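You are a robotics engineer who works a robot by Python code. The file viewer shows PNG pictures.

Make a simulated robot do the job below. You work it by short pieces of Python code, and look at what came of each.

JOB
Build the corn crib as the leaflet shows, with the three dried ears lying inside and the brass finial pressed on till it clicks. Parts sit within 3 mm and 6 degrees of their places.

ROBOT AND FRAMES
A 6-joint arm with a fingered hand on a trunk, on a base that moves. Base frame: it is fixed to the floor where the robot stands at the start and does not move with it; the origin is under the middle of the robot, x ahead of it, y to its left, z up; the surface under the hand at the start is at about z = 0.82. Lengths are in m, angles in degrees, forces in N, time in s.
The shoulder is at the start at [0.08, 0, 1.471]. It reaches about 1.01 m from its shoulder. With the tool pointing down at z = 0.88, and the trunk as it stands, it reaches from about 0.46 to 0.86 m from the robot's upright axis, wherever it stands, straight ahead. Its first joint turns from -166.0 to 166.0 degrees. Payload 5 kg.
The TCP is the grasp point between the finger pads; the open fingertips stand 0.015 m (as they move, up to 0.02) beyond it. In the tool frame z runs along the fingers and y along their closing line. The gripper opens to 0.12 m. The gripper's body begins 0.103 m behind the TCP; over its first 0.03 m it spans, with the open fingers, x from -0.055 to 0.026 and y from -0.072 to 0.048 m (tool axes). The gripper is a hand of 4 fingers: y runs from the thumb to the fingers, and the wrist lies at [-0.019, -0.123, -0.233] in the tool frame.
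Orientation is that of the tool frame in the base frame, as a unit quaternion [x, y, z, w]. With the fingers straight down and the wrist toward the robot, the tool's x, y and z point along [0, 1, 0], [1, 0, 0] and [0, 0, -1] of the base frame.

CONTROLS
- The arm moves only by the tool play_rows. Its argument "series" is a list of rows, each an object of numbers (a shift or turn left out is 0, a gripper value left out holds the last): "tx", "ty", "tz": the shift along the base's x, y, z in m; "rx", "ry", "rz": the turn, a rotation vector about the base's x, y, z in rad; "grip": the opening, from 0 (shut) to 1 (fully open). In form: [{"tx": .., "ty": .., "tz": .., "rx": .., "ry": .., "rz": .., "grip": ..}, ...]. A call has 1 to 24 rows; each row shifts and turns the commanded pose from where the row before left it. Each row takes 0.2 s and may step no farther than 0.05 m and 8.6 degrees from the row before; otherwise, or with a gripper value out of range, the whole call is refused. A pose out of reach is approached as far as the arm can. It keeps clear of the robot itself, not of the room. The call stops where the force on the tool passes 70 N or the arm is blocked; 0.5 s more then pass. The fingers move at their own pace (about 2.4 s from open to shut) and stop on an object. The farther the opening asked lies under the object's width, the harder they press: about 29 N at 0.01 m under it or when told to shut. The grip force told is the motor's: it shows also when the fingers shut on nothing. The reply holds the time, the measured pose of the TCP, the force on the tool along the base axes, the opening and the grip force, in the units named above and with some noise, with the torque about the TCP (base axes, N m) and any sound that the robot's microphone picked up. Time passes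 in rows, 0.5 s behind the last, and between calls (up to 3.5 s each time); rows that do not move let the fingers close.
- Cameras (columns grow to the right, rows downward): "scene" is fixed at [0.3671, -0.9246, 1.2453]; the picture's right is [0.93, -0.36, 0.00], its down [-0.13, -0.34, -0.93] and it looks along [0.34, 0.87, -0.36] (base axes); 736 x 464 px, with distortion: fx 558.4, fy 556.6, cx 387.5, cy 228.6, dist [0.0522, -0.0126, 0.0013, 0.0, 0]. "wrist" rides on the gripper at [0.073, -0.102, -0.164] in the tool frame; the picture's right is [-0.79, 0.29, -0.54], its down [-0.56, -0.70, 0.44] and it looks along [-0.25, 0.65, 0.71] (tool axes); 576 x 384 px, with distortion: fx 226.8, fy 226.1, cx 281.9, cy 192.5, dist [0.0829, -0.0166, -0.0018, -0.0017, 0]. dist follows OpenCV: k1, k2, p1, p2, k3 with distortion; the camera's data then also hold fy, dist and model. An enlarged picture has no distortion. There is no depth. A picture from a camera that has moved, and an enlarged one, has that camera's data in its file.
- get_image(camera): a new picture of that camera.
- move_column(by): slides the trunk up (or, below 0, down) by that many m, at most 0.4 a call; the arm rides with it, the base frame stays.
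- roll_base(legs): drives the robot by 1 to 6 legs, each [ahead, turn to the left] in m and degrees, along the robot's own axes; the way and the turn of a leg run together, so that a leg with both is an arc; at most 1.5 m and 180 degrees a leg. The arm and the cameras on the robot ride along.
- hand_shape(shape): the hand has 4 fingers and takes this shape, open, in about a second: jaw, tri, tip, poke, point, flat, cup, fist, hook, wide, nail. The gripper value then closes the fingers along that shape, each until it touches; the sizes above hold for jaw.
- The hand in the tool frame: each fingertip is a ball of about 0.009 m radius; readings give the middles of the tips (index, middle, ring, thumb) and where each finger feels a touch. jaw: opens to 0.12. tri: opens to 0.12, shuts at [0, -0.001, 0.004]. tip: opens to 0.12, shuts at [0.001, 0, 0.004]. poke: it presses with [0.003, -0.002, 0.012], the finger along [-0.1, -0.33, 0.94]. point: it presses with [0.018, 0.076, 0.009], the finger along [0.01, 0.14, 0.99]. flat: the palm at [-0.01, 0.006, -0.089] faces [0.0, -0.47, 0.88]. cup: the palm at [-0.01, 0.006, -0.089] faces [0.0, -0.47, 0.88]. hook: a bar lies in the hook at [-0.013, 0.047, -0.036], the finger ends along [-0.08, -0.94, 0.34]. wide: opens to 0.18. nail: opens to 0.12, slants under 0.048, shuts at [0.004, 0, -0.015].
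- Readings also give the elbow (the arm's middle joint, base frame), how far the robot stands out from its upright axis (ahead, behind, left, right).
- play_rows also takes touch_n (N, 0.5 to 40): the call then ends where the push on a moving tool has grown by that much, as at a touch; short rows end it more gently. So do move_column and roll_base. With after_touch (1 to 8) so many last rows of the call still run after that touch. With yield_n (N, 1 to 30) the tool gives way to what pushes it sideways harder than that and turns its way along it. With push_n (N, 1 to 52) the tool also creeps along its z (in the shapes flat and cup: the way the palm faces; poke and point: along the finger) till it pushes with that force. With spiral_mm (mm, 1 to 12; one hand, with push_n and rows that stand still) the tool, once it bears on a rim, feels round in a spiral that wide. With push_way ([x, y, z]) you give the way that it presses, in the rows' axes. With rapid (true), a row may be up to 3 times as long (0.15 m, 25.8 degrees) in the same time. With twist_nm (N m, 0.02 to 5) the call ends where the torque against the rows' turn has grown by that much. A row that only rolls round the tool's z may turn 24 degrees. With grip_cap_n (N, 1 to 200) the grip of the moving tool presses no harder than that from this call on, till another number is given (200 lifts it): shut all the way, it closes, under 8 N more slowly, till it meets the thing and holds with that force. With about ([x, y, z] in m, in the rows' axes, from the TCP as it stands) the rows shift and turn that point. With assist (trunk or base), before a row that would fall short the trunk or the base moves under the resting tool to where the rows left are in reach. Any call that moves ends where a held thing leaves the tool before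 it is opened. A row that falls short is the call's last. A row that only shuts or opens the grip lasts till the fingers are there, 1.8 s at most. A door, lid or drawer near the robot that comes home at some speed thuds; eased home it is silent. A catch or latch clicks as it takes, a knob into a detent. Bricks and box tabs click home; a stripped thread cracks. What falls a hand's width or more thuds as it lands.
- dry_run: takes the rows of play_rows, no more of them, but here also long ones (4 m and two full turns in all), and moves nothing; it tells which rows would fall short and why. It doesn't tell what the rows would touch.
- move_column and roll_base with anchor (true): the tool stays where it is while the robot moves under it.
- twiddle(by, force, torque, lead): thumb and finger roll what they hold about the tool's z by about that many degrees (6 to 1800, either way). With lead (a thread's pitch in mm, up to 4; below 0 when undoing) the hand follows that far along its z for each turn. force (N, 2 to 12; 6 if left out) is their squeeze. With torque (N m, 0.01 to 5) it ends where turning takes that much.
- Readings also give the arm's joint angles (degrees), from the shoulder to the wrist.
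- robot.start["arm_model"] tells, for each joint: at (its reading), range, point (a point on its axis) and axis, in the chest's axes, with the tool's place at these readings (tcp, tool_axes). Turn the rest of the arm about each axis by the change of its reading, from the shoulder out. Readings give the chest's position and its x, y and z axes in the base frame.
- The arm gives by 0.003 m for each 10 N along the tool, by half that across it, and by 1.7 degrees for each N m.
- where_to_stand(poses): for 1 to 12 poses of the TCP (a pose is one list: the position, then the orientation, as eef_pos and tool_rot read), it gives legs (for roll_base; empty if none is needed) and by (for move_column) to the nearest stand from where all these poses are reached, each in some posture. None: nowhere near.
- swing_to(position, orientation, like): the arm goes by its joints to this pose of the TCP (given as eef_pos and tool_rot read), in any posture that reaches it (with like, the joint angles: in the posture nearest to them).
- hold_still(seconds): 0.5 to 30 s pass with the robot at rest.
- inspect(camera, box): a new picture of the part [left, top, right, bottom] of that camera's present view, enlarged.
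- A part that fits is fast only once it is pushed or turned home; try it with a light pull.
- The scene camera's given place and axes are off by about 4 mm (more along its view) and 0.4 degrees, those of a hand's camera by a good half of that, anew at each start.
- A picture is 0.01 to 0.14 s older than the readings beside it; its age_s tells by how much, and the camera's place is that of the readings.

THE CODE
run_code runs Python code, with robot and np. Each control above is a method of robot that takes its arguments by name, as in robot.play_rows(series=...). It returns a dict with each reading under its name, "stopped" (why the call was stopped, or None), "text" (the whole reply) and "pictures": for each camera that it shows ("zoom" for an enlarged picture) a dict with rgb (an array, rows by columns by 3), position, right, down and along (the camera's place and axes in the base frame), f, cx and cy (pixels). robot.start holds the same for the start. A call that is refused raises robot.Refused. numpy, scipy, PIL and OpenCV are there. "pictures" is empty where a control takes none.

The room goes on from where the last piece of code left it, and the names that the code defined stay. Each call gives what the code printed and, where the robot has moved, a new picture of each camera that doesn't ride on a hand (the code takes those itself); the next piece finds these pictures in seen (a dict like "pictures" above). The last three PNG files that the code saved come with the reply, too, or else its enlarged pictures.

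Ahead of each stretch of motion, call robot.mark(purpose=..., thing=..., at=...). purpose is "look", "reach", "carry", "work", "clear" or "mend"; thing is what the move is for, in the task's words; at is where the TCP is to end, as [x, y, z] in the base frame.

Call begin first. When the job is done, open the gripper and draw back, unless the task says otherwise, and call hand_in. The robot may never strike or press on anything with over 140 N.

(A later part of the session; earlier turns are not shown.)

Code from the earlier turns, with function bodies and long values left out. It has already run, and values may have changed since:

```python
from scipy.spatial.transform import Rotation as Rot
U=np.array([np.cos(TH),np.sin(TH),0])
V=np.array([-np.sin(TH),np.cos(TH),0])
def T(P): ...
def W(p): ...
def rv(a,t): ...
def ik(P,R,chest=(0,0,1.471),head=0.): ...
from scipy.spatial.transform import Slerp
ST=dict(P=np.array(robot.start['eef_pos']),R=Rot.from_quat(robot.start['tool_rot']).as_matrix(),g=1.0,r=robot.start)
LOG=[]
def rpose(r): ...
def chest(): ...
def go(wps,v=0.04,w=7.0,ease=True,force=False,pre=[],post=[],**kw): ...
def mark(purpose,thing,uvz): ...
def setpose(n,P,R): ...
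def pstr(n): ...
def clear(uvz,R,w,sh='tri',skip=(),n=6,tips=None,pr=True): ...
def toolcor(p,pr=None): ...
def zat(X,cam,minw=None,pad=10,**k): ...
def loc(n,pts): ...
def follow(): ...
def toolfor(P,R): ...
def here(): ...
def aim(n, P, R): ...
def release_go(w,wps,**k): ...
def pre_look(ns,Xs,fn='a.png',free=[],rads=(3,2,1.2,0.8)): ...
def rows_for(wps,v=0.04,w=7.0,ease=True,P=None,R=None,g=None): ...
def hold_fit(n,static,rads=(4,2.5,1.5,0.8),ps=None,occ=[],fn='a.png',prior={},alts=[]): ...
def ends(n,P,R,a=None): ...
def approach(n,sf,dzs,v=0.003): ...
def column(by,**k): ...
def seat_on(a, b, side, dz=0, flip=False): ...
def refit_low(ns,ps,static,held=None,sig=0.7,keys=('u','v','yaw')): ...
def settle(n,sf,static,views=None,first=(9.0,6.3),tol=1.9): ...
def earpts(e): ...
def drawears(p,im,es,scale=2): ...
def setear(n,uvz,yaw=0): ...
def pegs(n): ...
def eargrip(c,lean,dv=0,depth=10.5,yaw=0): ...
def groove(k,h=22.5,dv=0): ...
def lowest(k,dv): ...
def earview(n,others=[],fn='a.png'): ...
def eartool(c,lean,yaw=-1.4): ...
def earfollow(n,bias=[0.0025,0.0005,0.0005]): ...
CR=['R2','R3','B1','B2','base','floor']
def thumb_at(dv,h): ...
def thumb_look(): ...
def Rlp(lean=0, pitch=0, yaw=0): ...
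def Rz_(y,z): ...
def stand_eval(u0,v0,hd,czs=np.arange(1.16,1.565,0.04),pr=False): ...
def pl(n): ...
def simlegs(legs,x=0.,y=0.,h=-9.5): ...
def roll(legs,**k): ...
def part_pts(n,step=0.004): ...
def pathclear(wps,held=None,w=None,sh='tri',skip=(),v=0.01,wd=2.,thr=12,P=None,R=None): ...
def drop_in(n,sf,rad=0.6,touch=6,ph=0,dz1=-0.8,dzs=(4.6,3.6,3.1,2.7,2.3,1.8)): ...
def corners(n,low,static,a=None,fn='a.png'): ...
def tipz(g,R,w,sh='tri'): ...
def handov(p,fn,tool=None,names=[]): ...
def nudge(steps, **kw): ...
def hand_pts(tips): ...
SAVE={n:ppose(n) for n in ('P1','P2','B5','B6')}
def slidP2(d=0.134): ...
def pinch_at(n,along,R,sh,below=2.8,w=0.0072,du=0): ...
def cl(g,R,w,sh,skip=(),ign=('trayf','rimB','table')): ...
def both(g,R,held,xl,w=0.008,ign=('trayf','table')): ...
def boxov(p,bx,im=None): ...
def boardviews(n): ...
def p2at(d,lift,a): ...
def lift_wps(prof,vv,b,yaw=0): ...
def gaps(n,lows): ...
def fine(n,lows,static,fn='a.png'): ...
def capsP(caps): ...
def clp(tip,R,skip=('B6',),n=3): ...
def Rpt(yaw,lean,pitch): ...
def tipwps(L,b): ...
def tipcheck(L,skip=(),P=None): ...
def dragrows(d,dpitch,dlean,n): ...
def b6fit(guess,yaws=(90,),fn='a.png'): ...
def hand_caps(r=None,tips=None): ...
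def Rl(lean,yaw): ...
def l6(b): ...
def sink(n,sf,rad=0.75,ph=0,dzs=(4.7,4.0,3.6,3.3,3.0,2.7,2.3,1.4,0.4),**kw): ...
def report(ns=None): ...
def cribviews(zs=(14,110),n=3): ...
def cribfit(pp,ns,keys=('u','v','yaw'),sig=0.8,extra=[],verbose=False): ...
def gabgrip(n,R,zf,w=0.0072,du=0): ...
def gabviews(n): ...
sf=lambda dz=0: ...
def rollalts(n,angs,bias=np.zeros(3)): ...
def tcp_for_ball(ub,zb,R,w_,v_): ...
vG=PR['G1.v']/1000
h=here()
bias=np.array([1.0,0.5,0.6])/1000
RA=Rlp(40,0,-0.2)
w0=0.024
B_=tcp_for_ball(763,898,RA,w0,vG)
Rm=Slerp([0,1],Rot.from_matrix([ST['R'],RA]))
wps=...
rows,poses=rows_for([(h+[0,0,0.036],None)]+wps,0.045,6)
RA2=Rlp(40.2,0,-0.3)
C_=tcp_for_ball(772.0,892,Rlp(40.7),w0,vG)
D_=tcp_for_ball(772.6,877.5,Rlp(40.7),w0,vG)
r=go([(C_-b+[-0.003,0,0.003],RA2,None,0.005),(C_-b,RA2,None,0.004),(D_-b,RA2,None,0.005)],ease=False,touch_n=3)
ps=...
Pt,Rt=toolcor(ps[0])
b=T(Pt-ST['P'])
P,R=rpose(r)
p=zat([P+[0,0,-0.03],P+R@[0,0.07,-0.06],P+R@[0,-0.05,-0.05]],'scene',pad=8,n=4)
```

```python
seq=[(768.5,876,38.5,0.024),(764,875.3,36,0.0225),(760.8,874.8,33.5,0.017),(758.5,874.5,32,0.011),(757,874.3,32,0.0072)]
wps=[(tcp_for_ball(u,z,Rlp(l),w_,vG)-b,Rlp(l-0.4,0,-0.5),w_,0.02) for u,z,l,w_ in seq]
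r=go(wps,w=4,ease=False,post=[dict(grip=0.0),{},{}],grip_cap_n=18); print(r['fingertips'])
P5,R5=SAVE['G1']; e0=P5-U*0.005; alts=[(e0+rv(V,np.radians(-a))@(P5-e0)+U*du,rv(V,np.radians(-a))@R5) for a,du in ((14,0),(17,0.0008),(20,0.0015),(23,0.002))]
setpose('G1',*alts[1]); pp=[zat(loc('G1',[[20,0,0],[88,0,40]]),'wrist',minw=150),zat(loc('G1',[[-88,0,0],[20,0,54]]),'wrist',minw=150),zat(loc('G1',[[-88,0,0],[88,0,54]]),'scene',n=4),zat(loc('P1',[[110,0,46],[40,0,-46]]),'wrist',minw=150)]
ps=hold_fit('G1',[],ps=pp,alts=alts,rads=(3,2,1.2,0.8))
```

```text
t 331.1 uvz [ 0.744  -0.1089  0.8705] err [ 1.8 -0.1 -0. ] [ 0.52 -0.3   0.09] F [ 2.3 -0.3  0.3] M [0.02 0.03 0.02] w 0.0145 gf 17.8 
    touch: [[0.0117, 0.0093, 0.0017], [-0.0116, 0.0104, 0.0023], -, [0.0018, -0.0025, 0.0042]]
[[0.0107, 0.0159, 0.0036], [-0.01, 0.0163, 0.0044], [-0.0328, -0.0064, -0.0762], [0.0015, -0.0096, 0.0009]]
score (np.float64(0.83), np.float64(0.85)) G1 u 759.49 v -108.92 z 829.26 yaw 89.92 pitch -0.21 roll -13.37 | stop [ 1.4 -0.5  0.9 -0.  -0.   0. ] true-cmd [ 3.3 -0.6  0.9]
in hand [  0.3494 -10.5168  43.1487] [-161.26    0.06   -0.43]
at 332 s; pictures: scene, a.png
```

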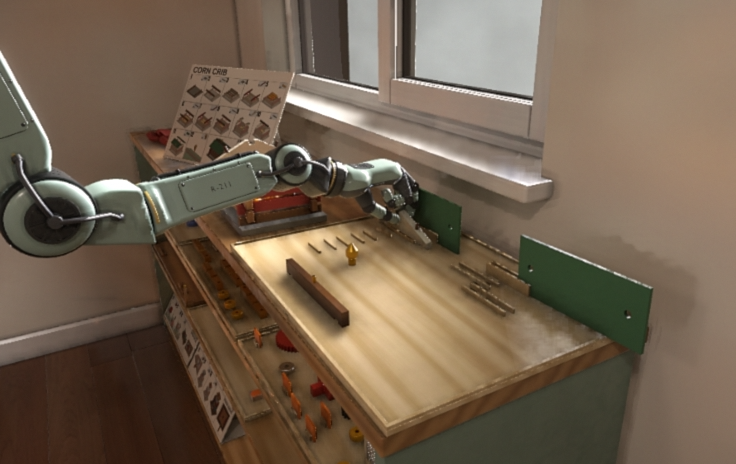

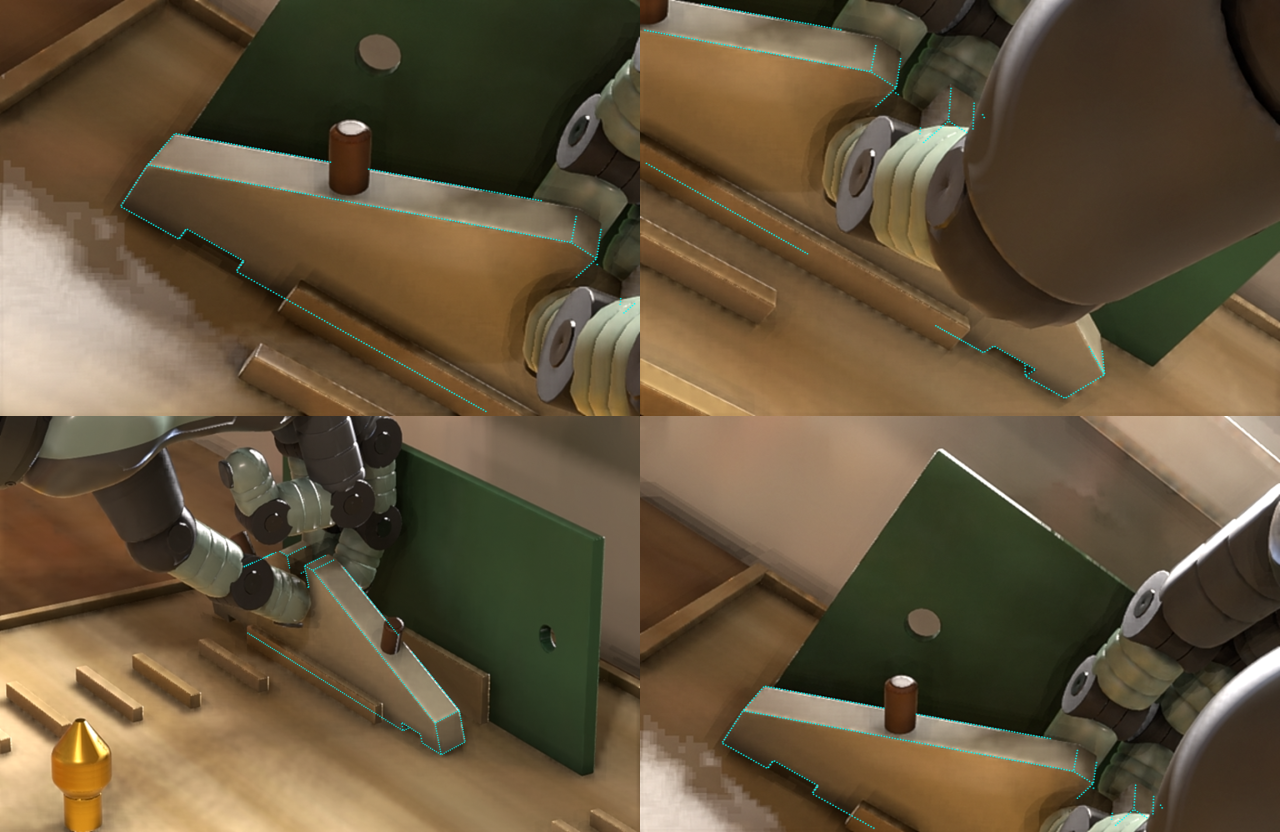

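```python
h=here(); R1_=Rlp(27,0,-0.5)
wps=[(h+[0.0012,0,0.001],Rlp(29,0,-0.5),None,0.003),(h+[-0.0012,0,0.012],R1_,None,0.006),(h+[-0.02,0,0.05],Rlp(23,0,0),None,0.022)]
pathclear([(w[0]+b,)+w[1:] for w in wps],'G1',0.008,v=0.003,P=ST['P']+W(b))
sf=lambda dz=0: seat_on('B6','B5',-1,dz,True); mark('carry','gable',[0.577,0.08,0.96])
r=go(wps,w=3); follow()
ps=hold_fit('G1',[],ps=gabviews('G1'),alts=rollalts('G1',(-12,-9,-6,-3,3,6,9,12)),occ=['P1'])
```

```text
hand {'P1': (9.5, 'm2', [745, -110, 874])}
part {'table': (4.8, [745, -110, 872]), 'trayf': (0.8, [745, -110, 872]), 'rG1a': (-1.7, [745, -110, 874]), 'rG1b': (2.3, [745, -110, 872])}
reach 46
t 333.4 uvz [ 0.7224 -0.1079  0.9202] err [ 0.2  0.9 -0.3] [-0.02 -0.49 -0.22] F [-0.2  0.1 -1. ] M [-0.   -0.02  0.01] w 0.0141 gf 18.1 
    touch: [[0.0113, 0.0086, 0.003], [-0.0113, 0.0083, 0.0024], -, [0.0001, -0.0036, 0.0026]]
score (np.float64(0.94), np.float64(0.97)) G1 u 736.09 v -109.92 z 876.02 yaw 88.20 pitch 1.34 roll -13.24 | stop [ 1.  -1.  -0.4 -0.1  0.   0.1] true-cmd [ 1.2 -0.1 -0.7]
in hand [-0.9408 -5.715  45.2239] [-169.8    -1.86    1.1 ]
at 333 s; pictures: scene, a.png
```

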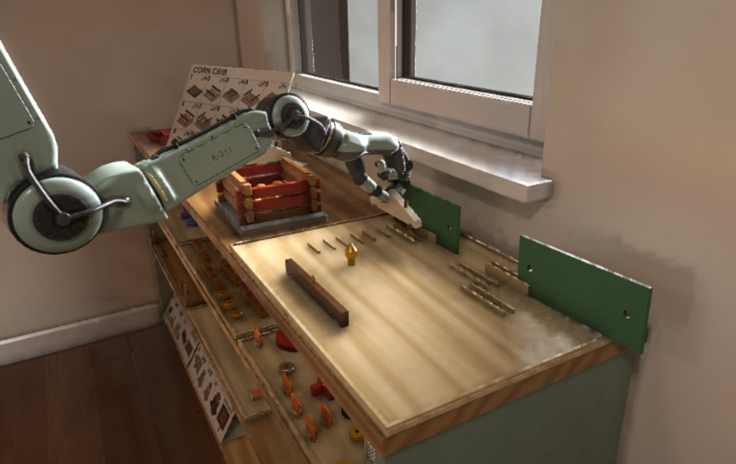

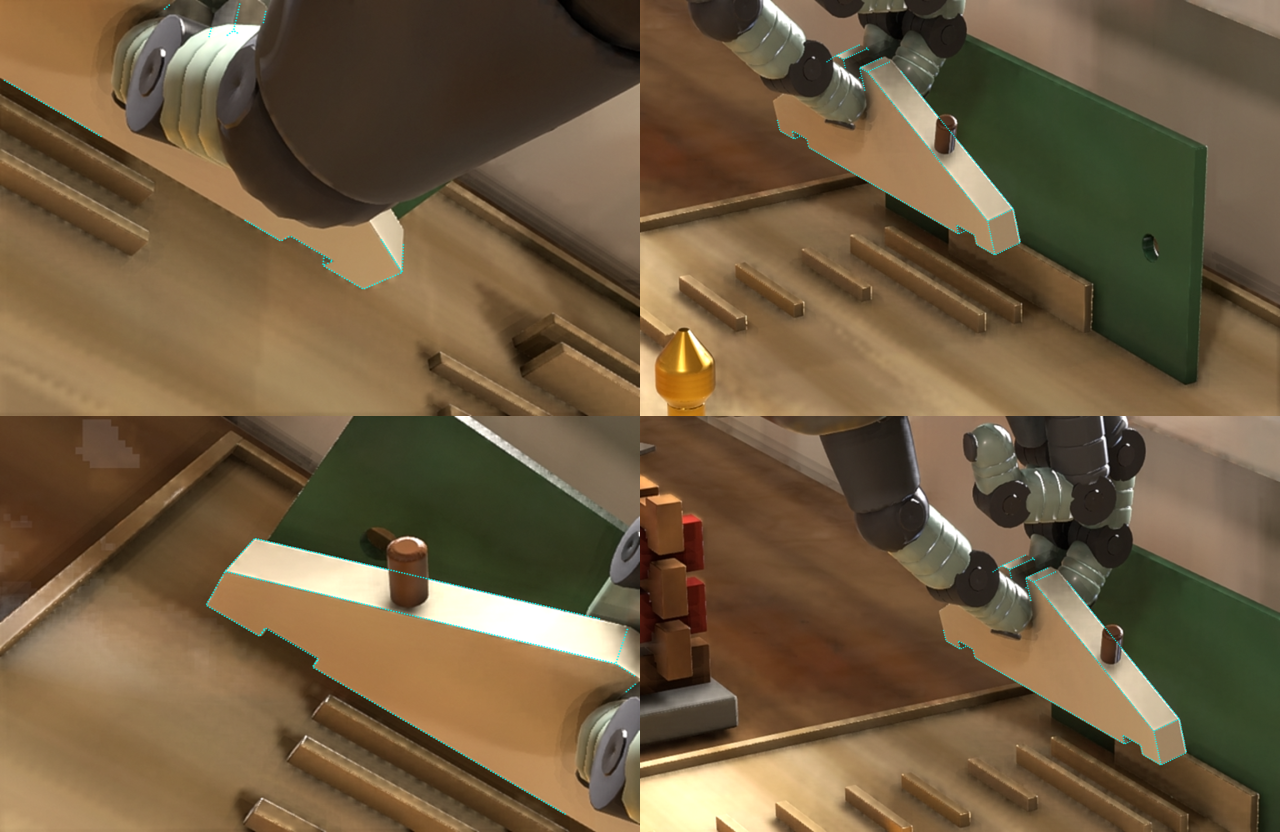

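```python
bias=np.array([3.0,0.5,0.8])/1000
tp,tR=toolfor(*sf(13)); tp=tp-bias; h=here(); Rm=Slerp([0,1],Rot.from_matrix([ST['R'],tR]))
wps=[([0.685,-0.10,0.975],Rm(0.2).as_matrix(),None,0.035),([0.60,-0.02,1.005],Rm(0.85).as_matrix()),(tp+[0,-0.025,0.022],tR,None,0.035),(tp,tR,None,0.02)]
pathclear(wps,'G1',0.008,thr=20)
r=go(wps,v=0.045,w=7); follow()
ps=hold_fit('G1',CR,ps=gabviews('G1'),alts=rollalts('G1',(-3,3),np.array([0.002,0,0]))); oth=[n for n in CR if n not in('B5','B6')]; refit_low(['B5','B6'],ps,oth,'G1'); e=ends('G1',*sf())
if abs(e[:,:2]).max()<6 and e[:,2].min()>8:
    approach('G1',sf,(9,5.6),v=0.004); ps=hold_fit('G1',CR,ps=gabviews('G1'),rads=(3,2,1.2,0.8),fn=None); e=fine('G1',['B6','B5'],oth)
```

```text
hand {}
part {'B5': (4.7, [573, 79, 976]), 'B6': (4.8, [573, 79, 976]), 'R4': (18.2, [573, 79, 976])}
reach 10
t 337.1 uvz [0.5741 0.0801 0.9784] err [0.6 0.7 2.8] [0.42 0.45 0.34] F [-0.1  0.9 -0.8] M [ 0.01  0.05 -0.03] w 0.0136 gf 17.9 
    touch: [[0.0115, 0.0081, 0.0036], [-0.0105, 0.0078, 0.003], -, [0.0003, -0.0036, 0.0032]]
score (np.float64(0.94), np.float64(0.84)) G1 u 574.56 v 83.20 z 932.58 yaw 179.02 pitch -0.77 roll -1.36 | stop [ 1.1 -0.6  0.3  0.1 -0.2 -0. ] true-cmd [1.8 0.2 3.1]
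in hand [-0.9386 -5.0641 45.9897] [-170.63   -1.4     0.99]
   B5 u 645.93 v 165.30 z 904.02 yaw 88.15 pitch -0.02 roll 0.91
   B6 u 510.15 v 169.18 z 904.11 yaw 88.54 pitch -0.13 roll 0.94
ends off [-1.4   1.74 13.71] [-1.42  0.18 15.58] roll -1.5
t 338.1 uvz [0.5751 0.0812 0.9704] err [0.8 1.6 3.7] [ 0.62  0.02 -0.04] F [-0.3 -0.   6.7] M [-0.03  0.02  0.01] w 0.0136 gf 17.9 
    touch: [[0.0109, 0.0083, 0.0032], [-0.0104, 0.0077, 0.0027], -, [0.0004, -0.0038, 0.0025]]
score (np.float64(0.94), np.float64(0.83)) G1 u 577.02 v 81.20 z 925.35 yaw 178.34 pitch 0.06 roll 0.94 | stop [ 1.9 -1.8  0.4 -0.  -0.1  0. ] true-cmd [ 2.7 -0.2  4.1]
in hand [-0.5991 -5.6408 45.1245] [-169.69   -0.96    0.71]
   B6 u 510.21 v 169.13 z 904.11 yaw 88.56 pitch -0.13 roll 0.75
   B5 u 645.91 v 165.19 z 904.02 yaw 88.10 pitch -0.02 roll 0.97
   B6 needs shift (u,v) [-0.67  0.92] top at 0.18
   B5 needs shift (u,v) [-1.58  0.96] top at 0.12
ends off [ 1.18 -0.95  7.49] [ 1.18 -0.94  7.36] roll 0.8
at 338 s; pictures: scene, a.png
```

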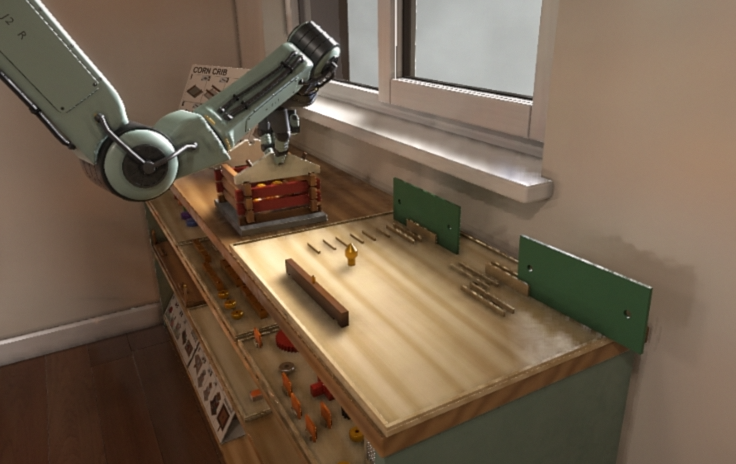

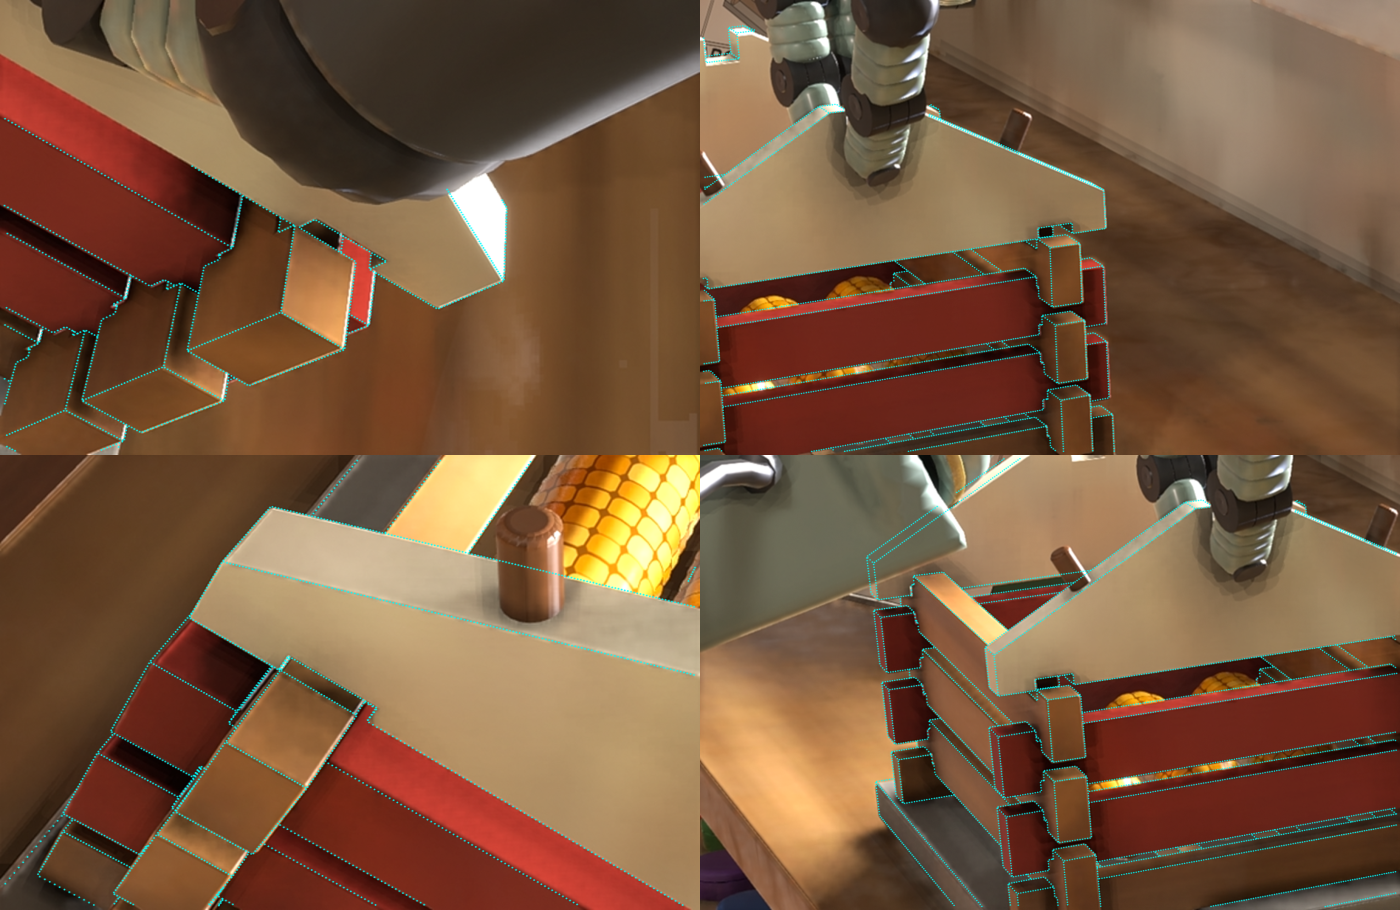

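```python
r=nudge([(0,0,1.6),(-0.3,0.2,1.4),(-0.8,0.6,0.2),(0,0,-1.4),(0,0,-1.2)]); follow()
ps=hold_fit('G1',CR,ps=gabviews('G1'),rads=(3,2,1.2,0.8),fn=None); e=fine('G1',['B6','B5'],oth)
```

```text
t 339.4 uvz [0.5753 0.0812 0.9713] err [2.1 0.8 4. ] [0.63 0.12 0.09] F [ 0.2 -0.1  4.3] M [-0.05  0.03  0.  ] w 0.0136 gf 17.8 
    touch: [[0.0112, 0.0085, 0.0026], [-0.0111, 0.0082, 0.0035], -, [0.0003, -0.0038, 0.0032]]
score (np.float64(0.94), np.float64(0.88)) G1 u 576.73 v 81.43 z 925.35 yaw 178.38 pitch 0.03 roll 1.62 | stop [ 1.4 -1.  -0.5  0.  -0.1  0.1] true-cmd [ 3.5 -0.2  3.5]
in hand [-0.7634 -6.2175 45.0197] [-168.95   -1.1     0.73]
   B6 u 510.18 v 169.16 z 904.11 yaw 88.50 pitch -0.13 roll 0.25
   B5 u 645.87 v 165.21 z 904.02 yaw 88.10 pitch -0.02 roll 0.71
   B6 needs shift (u,v) [-0.52  0.71] top at 0.21
   B5 needs shift (u,v) [-1.27  0.68] top at 0.11
ends off [ 0.93 -0.68  7.5 ] [ 0.93 -0.74  7.34] roll 1.6
at 339 s; pictures: scene, a.png
```

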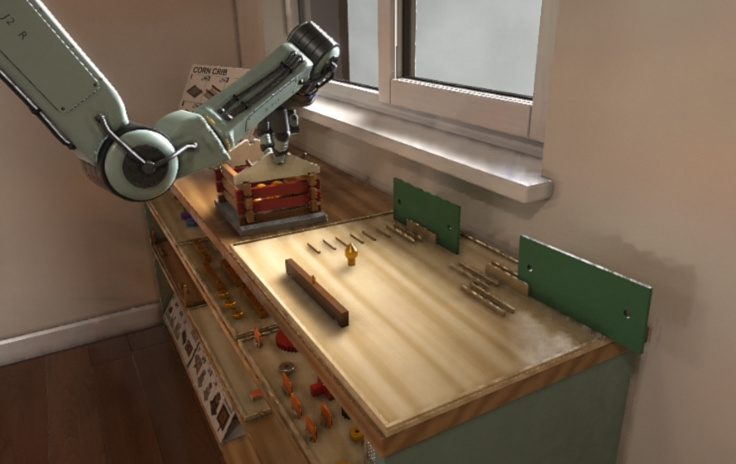

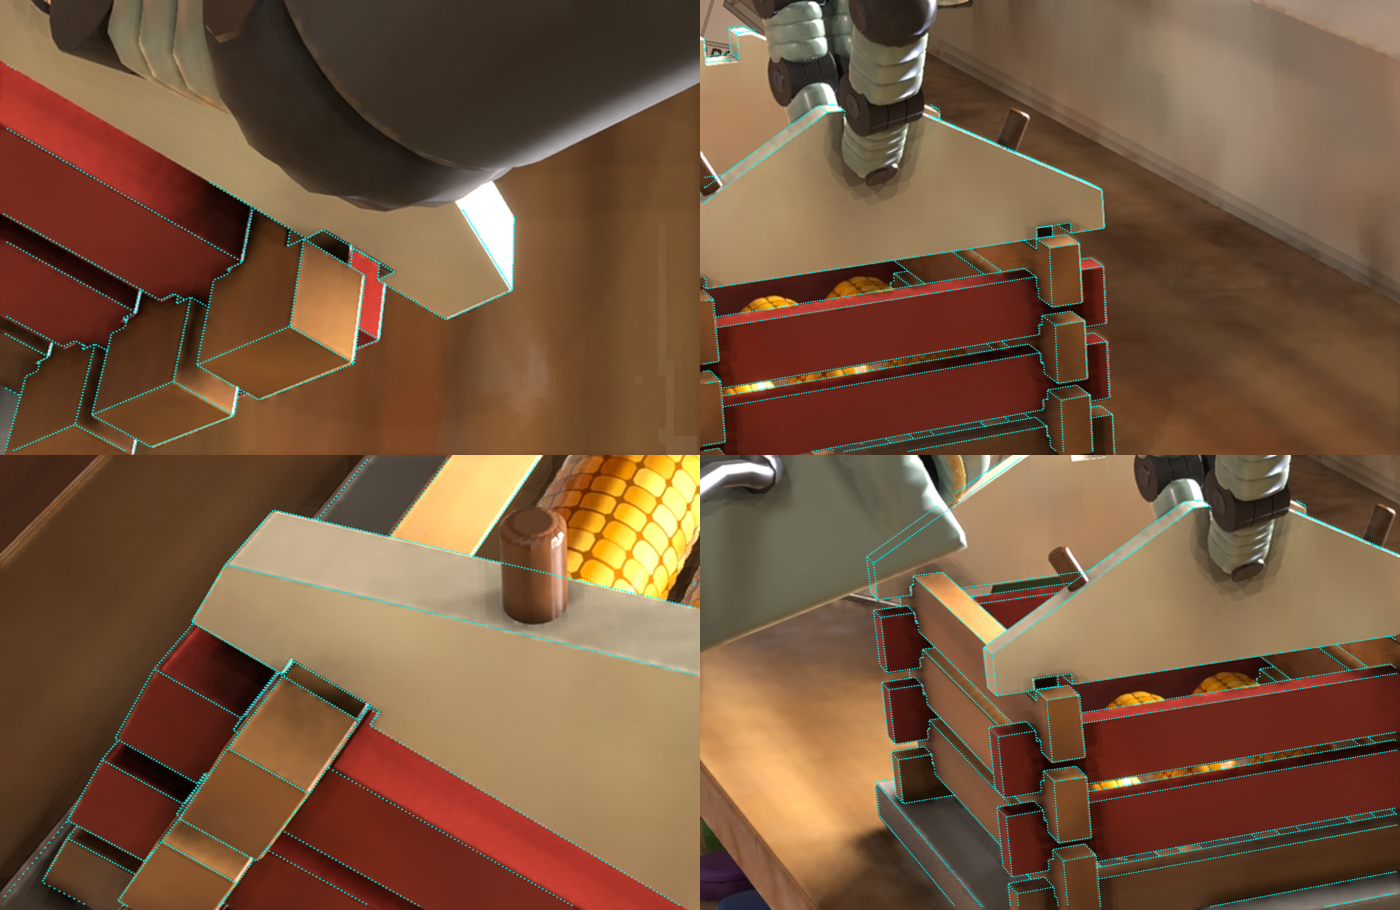

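```python
r=nudge([(0,0,2.2),(-0.4,0,2.0)]); follow()
ps=hold_fit('G1',CR,ps=gabviews('G1'),rads=(3,2,1.2,0.8),fn=None); e=fine('G1',['B6','B5'],oth,fn=None)
```

```text
t 340.3 uvz [0.5738 0.0814 0.9724] err [1.  1.  0.9] [ 0.53  0.26 -0.02] F [-0.1 -0.2 -0.5] M [ 0.02 -0.02  0.  ] w 0.0135 gf 18.4 
    touch: [[0.0108, 0.0081, 0.0033], [-0.0126, 0.0079, 0.0027], -, [0.0009, -0.0034, 0.0031]]
score (np.float64(0.94), np.float64(0.86)) G1 u 575.28 v 82.49 z 926.05 yaw 179.09 pitch 0.02 roll 0.28 | stop [ 1.2 -1.2 -0.5  0.1 -0.2  0.1] true-cmd [ 2.3 -0.1  0.5]
in hand [-0.9699 -5.2831 45.642 ] [-170.31   -0.95    0.02]
   B6 u 510.40 v 169.18 z 904.11 yaw 88.40 pitch -0.13 roll 0.43
   B5 u 645.89 v 165.24 z 904.02 yaw 88.07 pitch -0.02 roll 0.93
   B6 needs shift (u,v) [0.84 0.48] top at -0.54
   B5 needs shift (u,v) [-0.02 -1.27] top at -0.52
ends off [-0.35  1.28  8.11] [-0.39 -0.5   8.07] roll 0.2
at 340 s; pictures: scene, 1898_zoom.png, 1899_zoom.png, 1900_zoom.png
```

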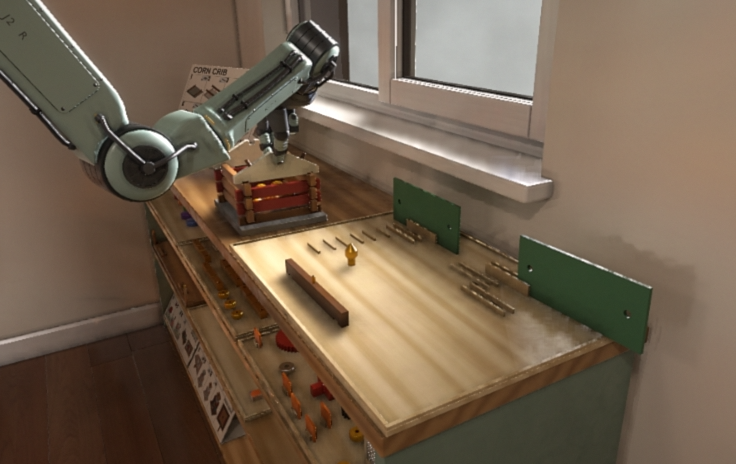

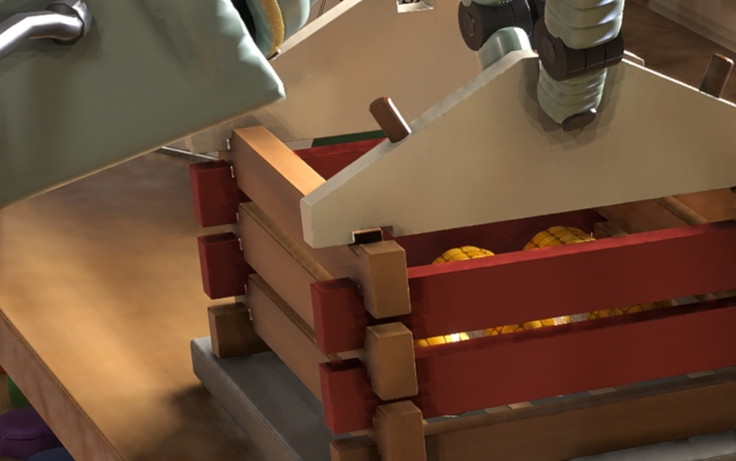

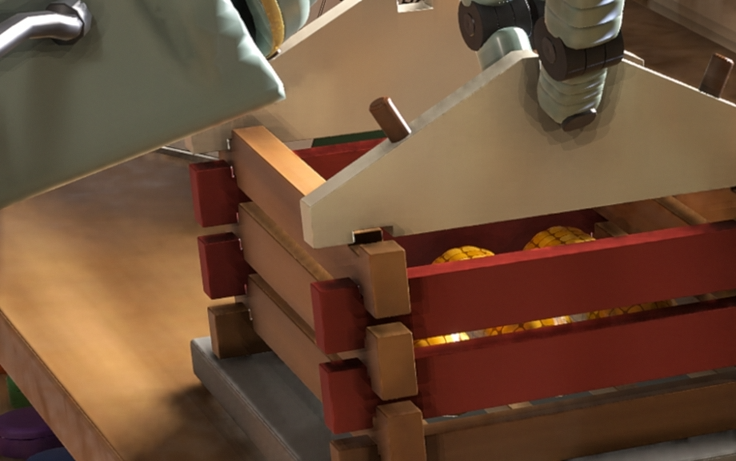

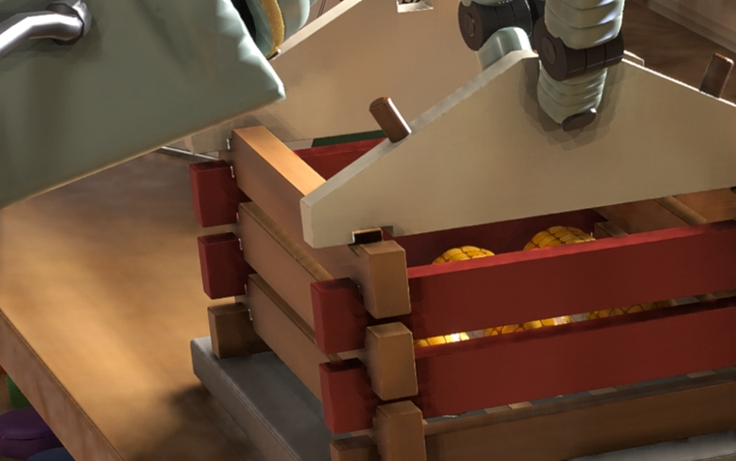

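```python
import inspect as _i
e=fine('G1',['B5','B6'],['R4','B3','B4','R3','base'])
```

```text
(pairs, free, rads=(3, 2, 1.2, 0.8), prior={}, occ=None, pts=[], verbose=True)
   B5 u 645.89 v 165.25 z 904.02 yaw 88.05 pitch -0.02 roll 0.99
   B6 u 510.41 v 169.20 z 904.11 yaw 88.40 pitch -0.13 roll 0.42
   B5 needs shift (u,v) [-0.03 -1.28] top at -0.51
   B6 needs shift (u,v) [0.84 0.48] top at -0.54
ends off [-0.34  1.29  8.09] [-0.38 -0.5   8.07] roll 0.2
at 340 s; pictures: a.png
```

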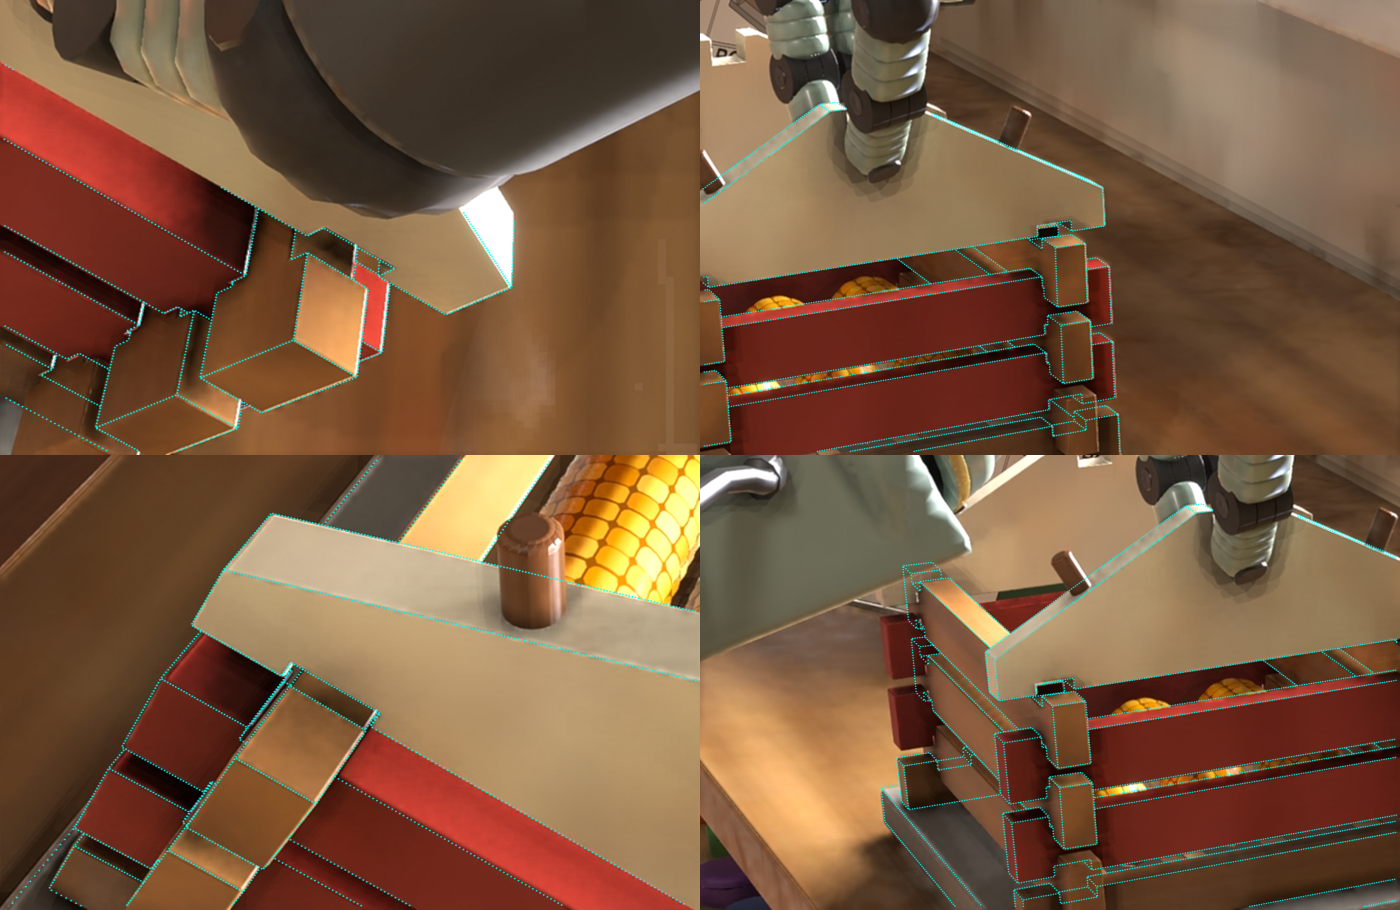

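```python
mark('carry','near gable',aim('G1',*sf(0))[0])
r=approach('G1',sf,(8.2,5.6))
ps=hold_fit('G1',['B5','B6','R4','B3','B4','R3','base'],ps=gabviews('G1'),rads=(2,1.2,0.8),fn=None)
e=fine('G1',['B5','B6'],['R4','B3','B4','R3','base'])
```

```text
t 341.0 uvz [0.5743 0.0795 0.97  ] err [ 1.2 -0.4  1. ] [0.32 0.18 0.16] F [-0.4 -0.  -0.4] M [ 0.01 -0.03  0.03] w 0.0135 gf 17.9 
    touch: [[0.0105, 0.0079, 0.0031], [-0.0122, 0.0074, 0.0032], -, [-0.0002, -0.0041, 0.0027]]
score (np.float64(0.91), np.float64(0.82)) G1 u 575.51 v 80.93 z 924.13 yaw 179.37 pitch -0.24 roll 0.49 | stop [ 0.9 -0.6 -0.1  0.1 -0.1  0.1] true-cmd [ 2.1 -1.   0.9]
in hand [-1.0715 -5.4266 45.4669] [-170.1    -0.64   -0.7 ]
   B5 u 645.96 v 165.27 z 904.02 yaw 88.04 pitch -0.02 roll 0.99
   B6 u 510.44 v 169.31 z 904.11 yaw 88.39 pitch -0.13 roll 0.48
   B5 needs shift (u,v) [-0.18  0.03] top at 1.66
   B6 needs shift (u,v) [0.68 2.52] top at 1.08
ends off [-0.18 -0.04  5.93] [-0.23 -2.55  6.47] roll 0.5
at 341 s; pictures: scene, a.png
```

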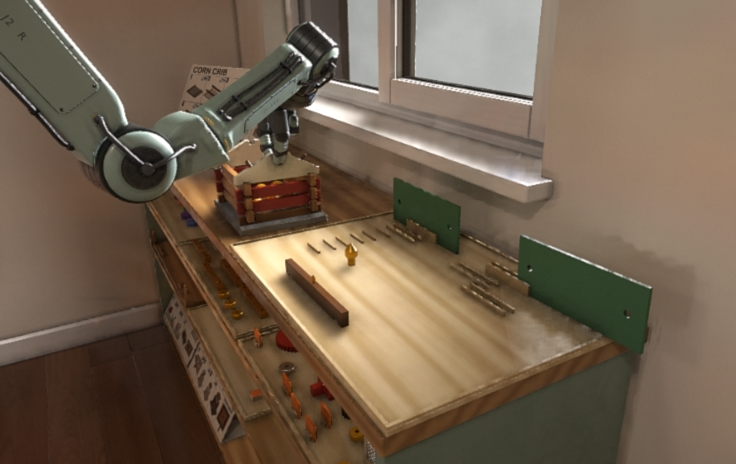

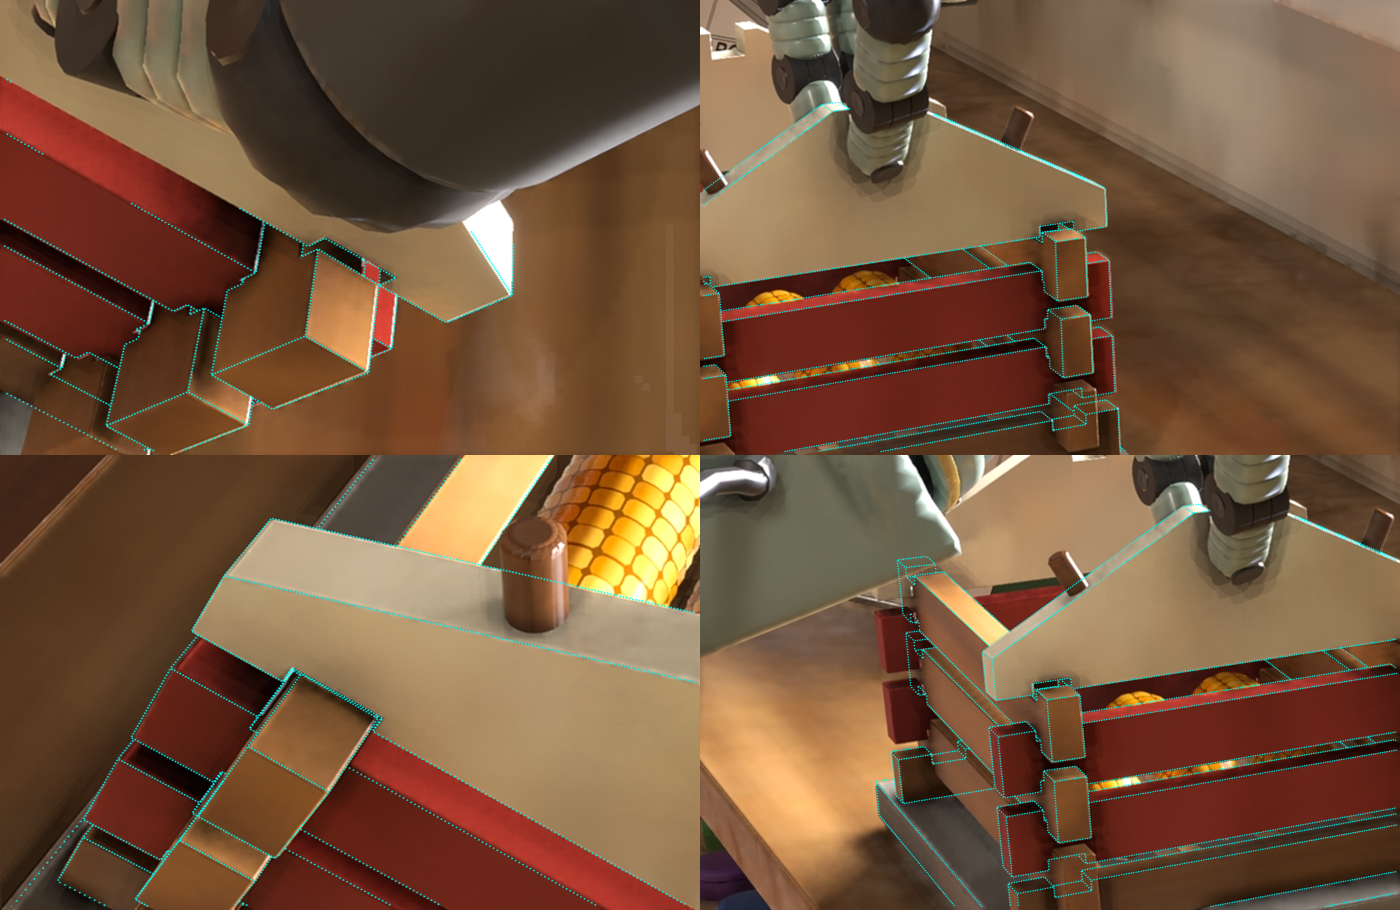

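```python
for r in LOG[-5:]:
    P,R=rpose(r); print(r['t'],np.round(T(P)*1000,1),r['joint angles'],np.round(np.degrees(T(Rot.from_matrix(R@ST['R'].T).as_rotvec())),2),r['fingertips'][0],r['fingertips'][1],r['fingertips'][3],r['contact_force'])
print(sf(0)[1], pstr('G1'))
```

```text
337.1 [574.1  80.1 978.4] [-18.5, 24.0, 0.0, 94.6, 47.6, -101.0, -58.3] [1.71 1.19 1.74] [0.011, 0.0152, 0.0045] [-0.011, 0.014, 0.004] [0.0001, -0.0113, 0.002] [-0.3, 0.9, -0.8]
338.1 [575.1  81.2 970.4] [-19.1, 23.4, 0.0, 94.9, 45.4, -99.8, -58.8] [0.43 0.01 0.72] [0.011, 0.0152, 0.0045] [-0.011, 0.0156, 0.0046] [0.0001, -0.0113, 0.002] [-0.3, -0.1, 6.7]
339.4 [575.3  81.2 971.3] [-19.2, 23.3, 0.0, 95.1, 45.4, -99.9, -58.6] [0.44 0.11 0.84] [0.011, 0.0152, 0.0045] [-0.011, 0.0156, 0.0046] [0.0001, -0.0113, 0.002] [0.2, -0.1, 4.3]
340.3 [573.8  81.4 972.4] [-19.2, 23.3, 0.0, 95.4, 45.4, -100.1, -58.3] [0.33 0.25 0.74] [0.011, 0.0152, 0.0045] [-0.0119, 0.0154, 0.0043] [0.0001, -0.0113, 0.002] [-0.1, -0.2, -0.5]
341.0 [574.3  79.5 970. ] [-19.1, 23.0, 0.0, 95.6, 45.3, -99.8, -58.1] [0.32 0.18 0.16] [0.011, 0.0152, 0.0045] [-0.0119, 0.0154, 0.0043] [0.0001, -0.0113, 0.002] [-0.4, -0.1, -0.4]
[[-0.9907  0.1359  0.    ]
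 [-0.1359 -0.9907  0.    ]
 [-0.      0.      1.    ]] G1 u 575.58 v 80.96 z 924.12 yaw 179.37 pitch -0.23 roll 0.46
at 341 s; pictures: none, as the robot has not moved
```

```python
r=approach('G1',sf,(5.8,5.0))
ps=hold_fit('G1',['B5','B6','R4','B3','B4','R3','base'],ps=gabviews('G1'),rads=(2,1.2,0.8),fn=None)
e=fine('G1',['B5','B6'],['R4','B3','B4','R3','base'])
```

```text
t 341.7 uvz [0.5743 0.0804 0.9675] err [ 1.3 -0.5 -0.3] [0.31 0.21 0.28] F [ 0.1 -0.2 -0.4] M [-0.05 -0.02  0.  ] w 0.0135 gf 18.1 
    touch: [[0.0113, 0.0076, 0.0036], [-0.0127, 0.0087, 0.0028], -, [-0.0006, -0.0038, 0.0033]]
score (np.float64(0.93), np.float64(0.88)) G1 u 576.29 v 82.12 z 922.28 yaw 178.37 pitch -0.06 roll 0.18 | stop [ 1.4 -0.7  0.7  0.1 -0.   0.1] true-cmd [ 2.7 -1.2  0.4]
in hand [-1.0981 -5.363  45.6211] [-170.04   -0.68   -0.7 ]
   B5 u 646.02 v 165.35 z 904.02 yaw 87.99 pitch -0.02 roll 1.05
   B6 u 510.40 v 169.20 z 904.11 yaw 88.37 pitch -0.13 roll 0.49
   B5 needs shift (u,v) [-0.86  0.1 ] top at 3.33
   B6 needs shift (u,v) [-0.12  0.07] top at 3.17
ends off [ 0.54 -0.09  4.26] [ 0.54 -0.09  4.35] roll 0.1
at 342 s; pictures: scene, a.png
```

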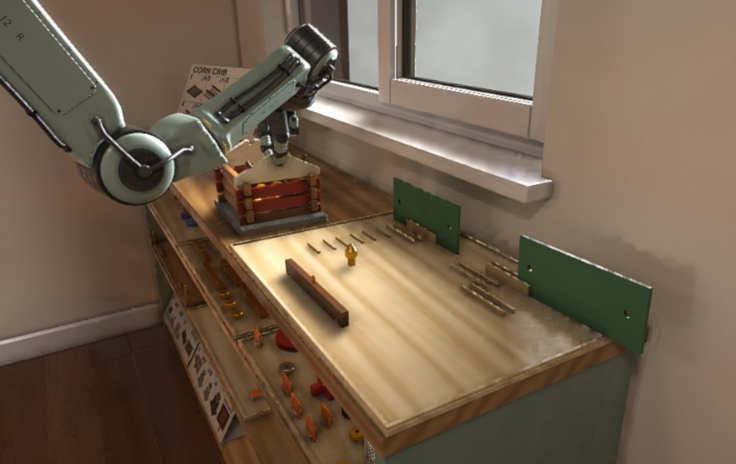

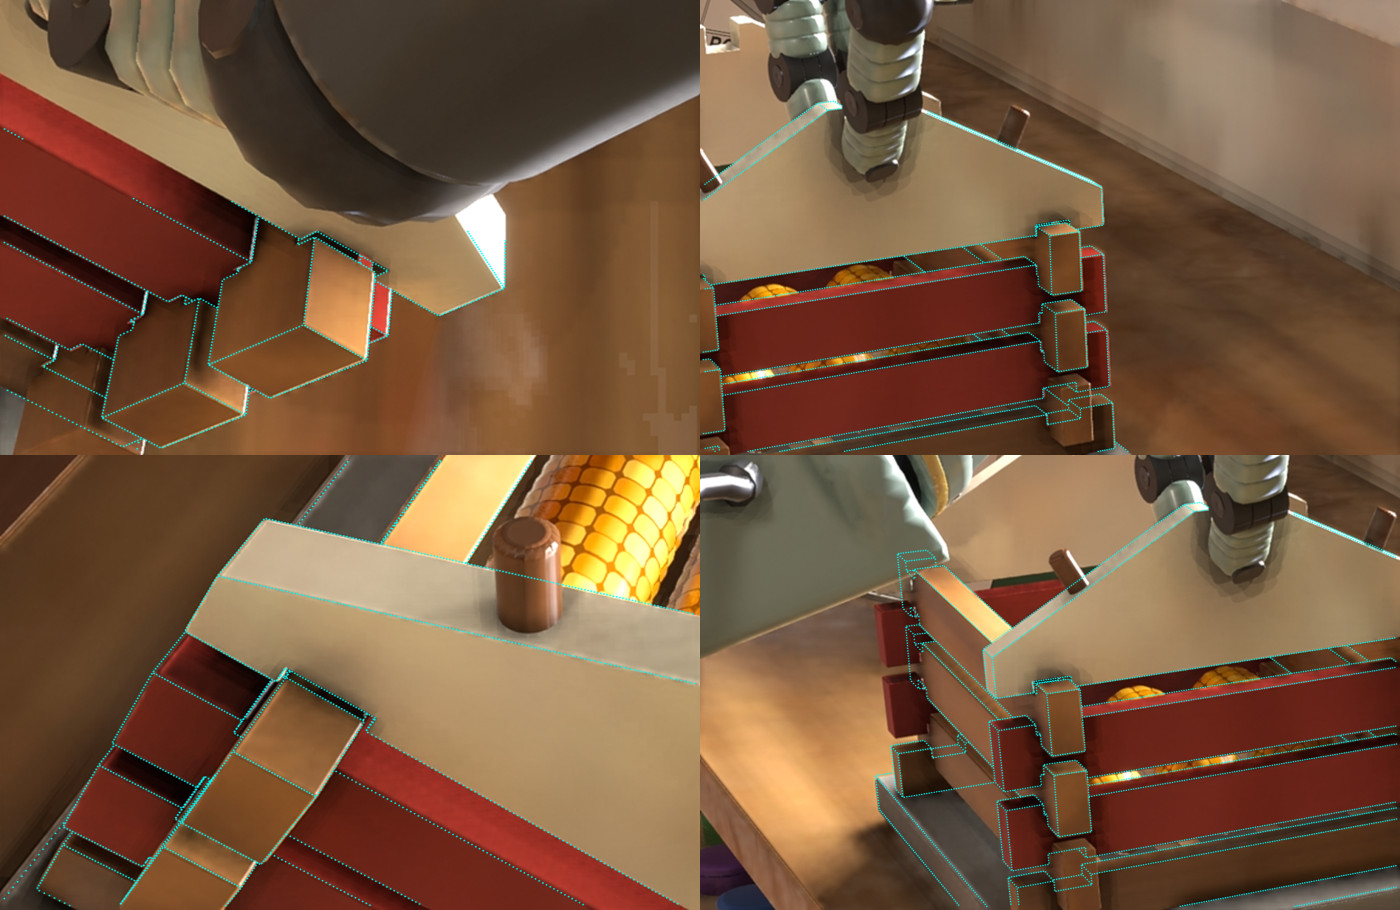

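```python
r=sink('G1',sf,rad=0.5,dzs=(4.1,3.7,3.3,2.9,2.3,1.4,0.4))
ps=hold_fit('G1',['B5','B6','R4','B3','B4','R3','base'],ps=gabviews('G1'),rads=(2,1.2,0.8),fn=None)
e=fine('G1',['B5','B6'],['R4','B3','B4','R3','base'])
```

```text
t 343.4 uvz [0.5725 0.0806 0.9663] err [-0.1 -0.2  2.5] [0.19 0.13 0.39] F [-1.1 -0.2  0.2] M [ 0.05 -0.02 -0.02] w 0.0132 gf 17.9 
    touch: [[0.0111, 0.0074, 0.0028], [-0.0119, 0.0088, 0.0027], -, [-0.0003, -0.0034, 0.0029]]
score (np.float64(0.91), np.float64(0.85)) G1 u 576.39 v 82.83 z 919.71 yaw 178.58 pitch 1.62 roll 0.33 | stop [ 2.5  0.  -1.1 -0.  -0.1  0.1] true-cmd [ 2.4 -0.2  1.3]
in hand [-1.9789 -5.4864 45.1717] [-169.88   -2.19   -1.1 ]
   B5 u 646.31 v 165.36 z 904.02 yaw 88.27 pitch -0.02 roll 0.93
   B6 u 510.43 v 169.05 z 904.11 yaw 88.37 pitch -0.13 roll 0.71
   B5 needs shift (u,v) [-0.34 -0.74] top at 3.72
   B6 needs shift (u,v) [-0.09 -0.59] top at 7.68
ends off [0.41 0.73 3.88] [ 0.47  0.55 -0.14] roll 0.2
at 343 s; pictures: scene, a.png
```

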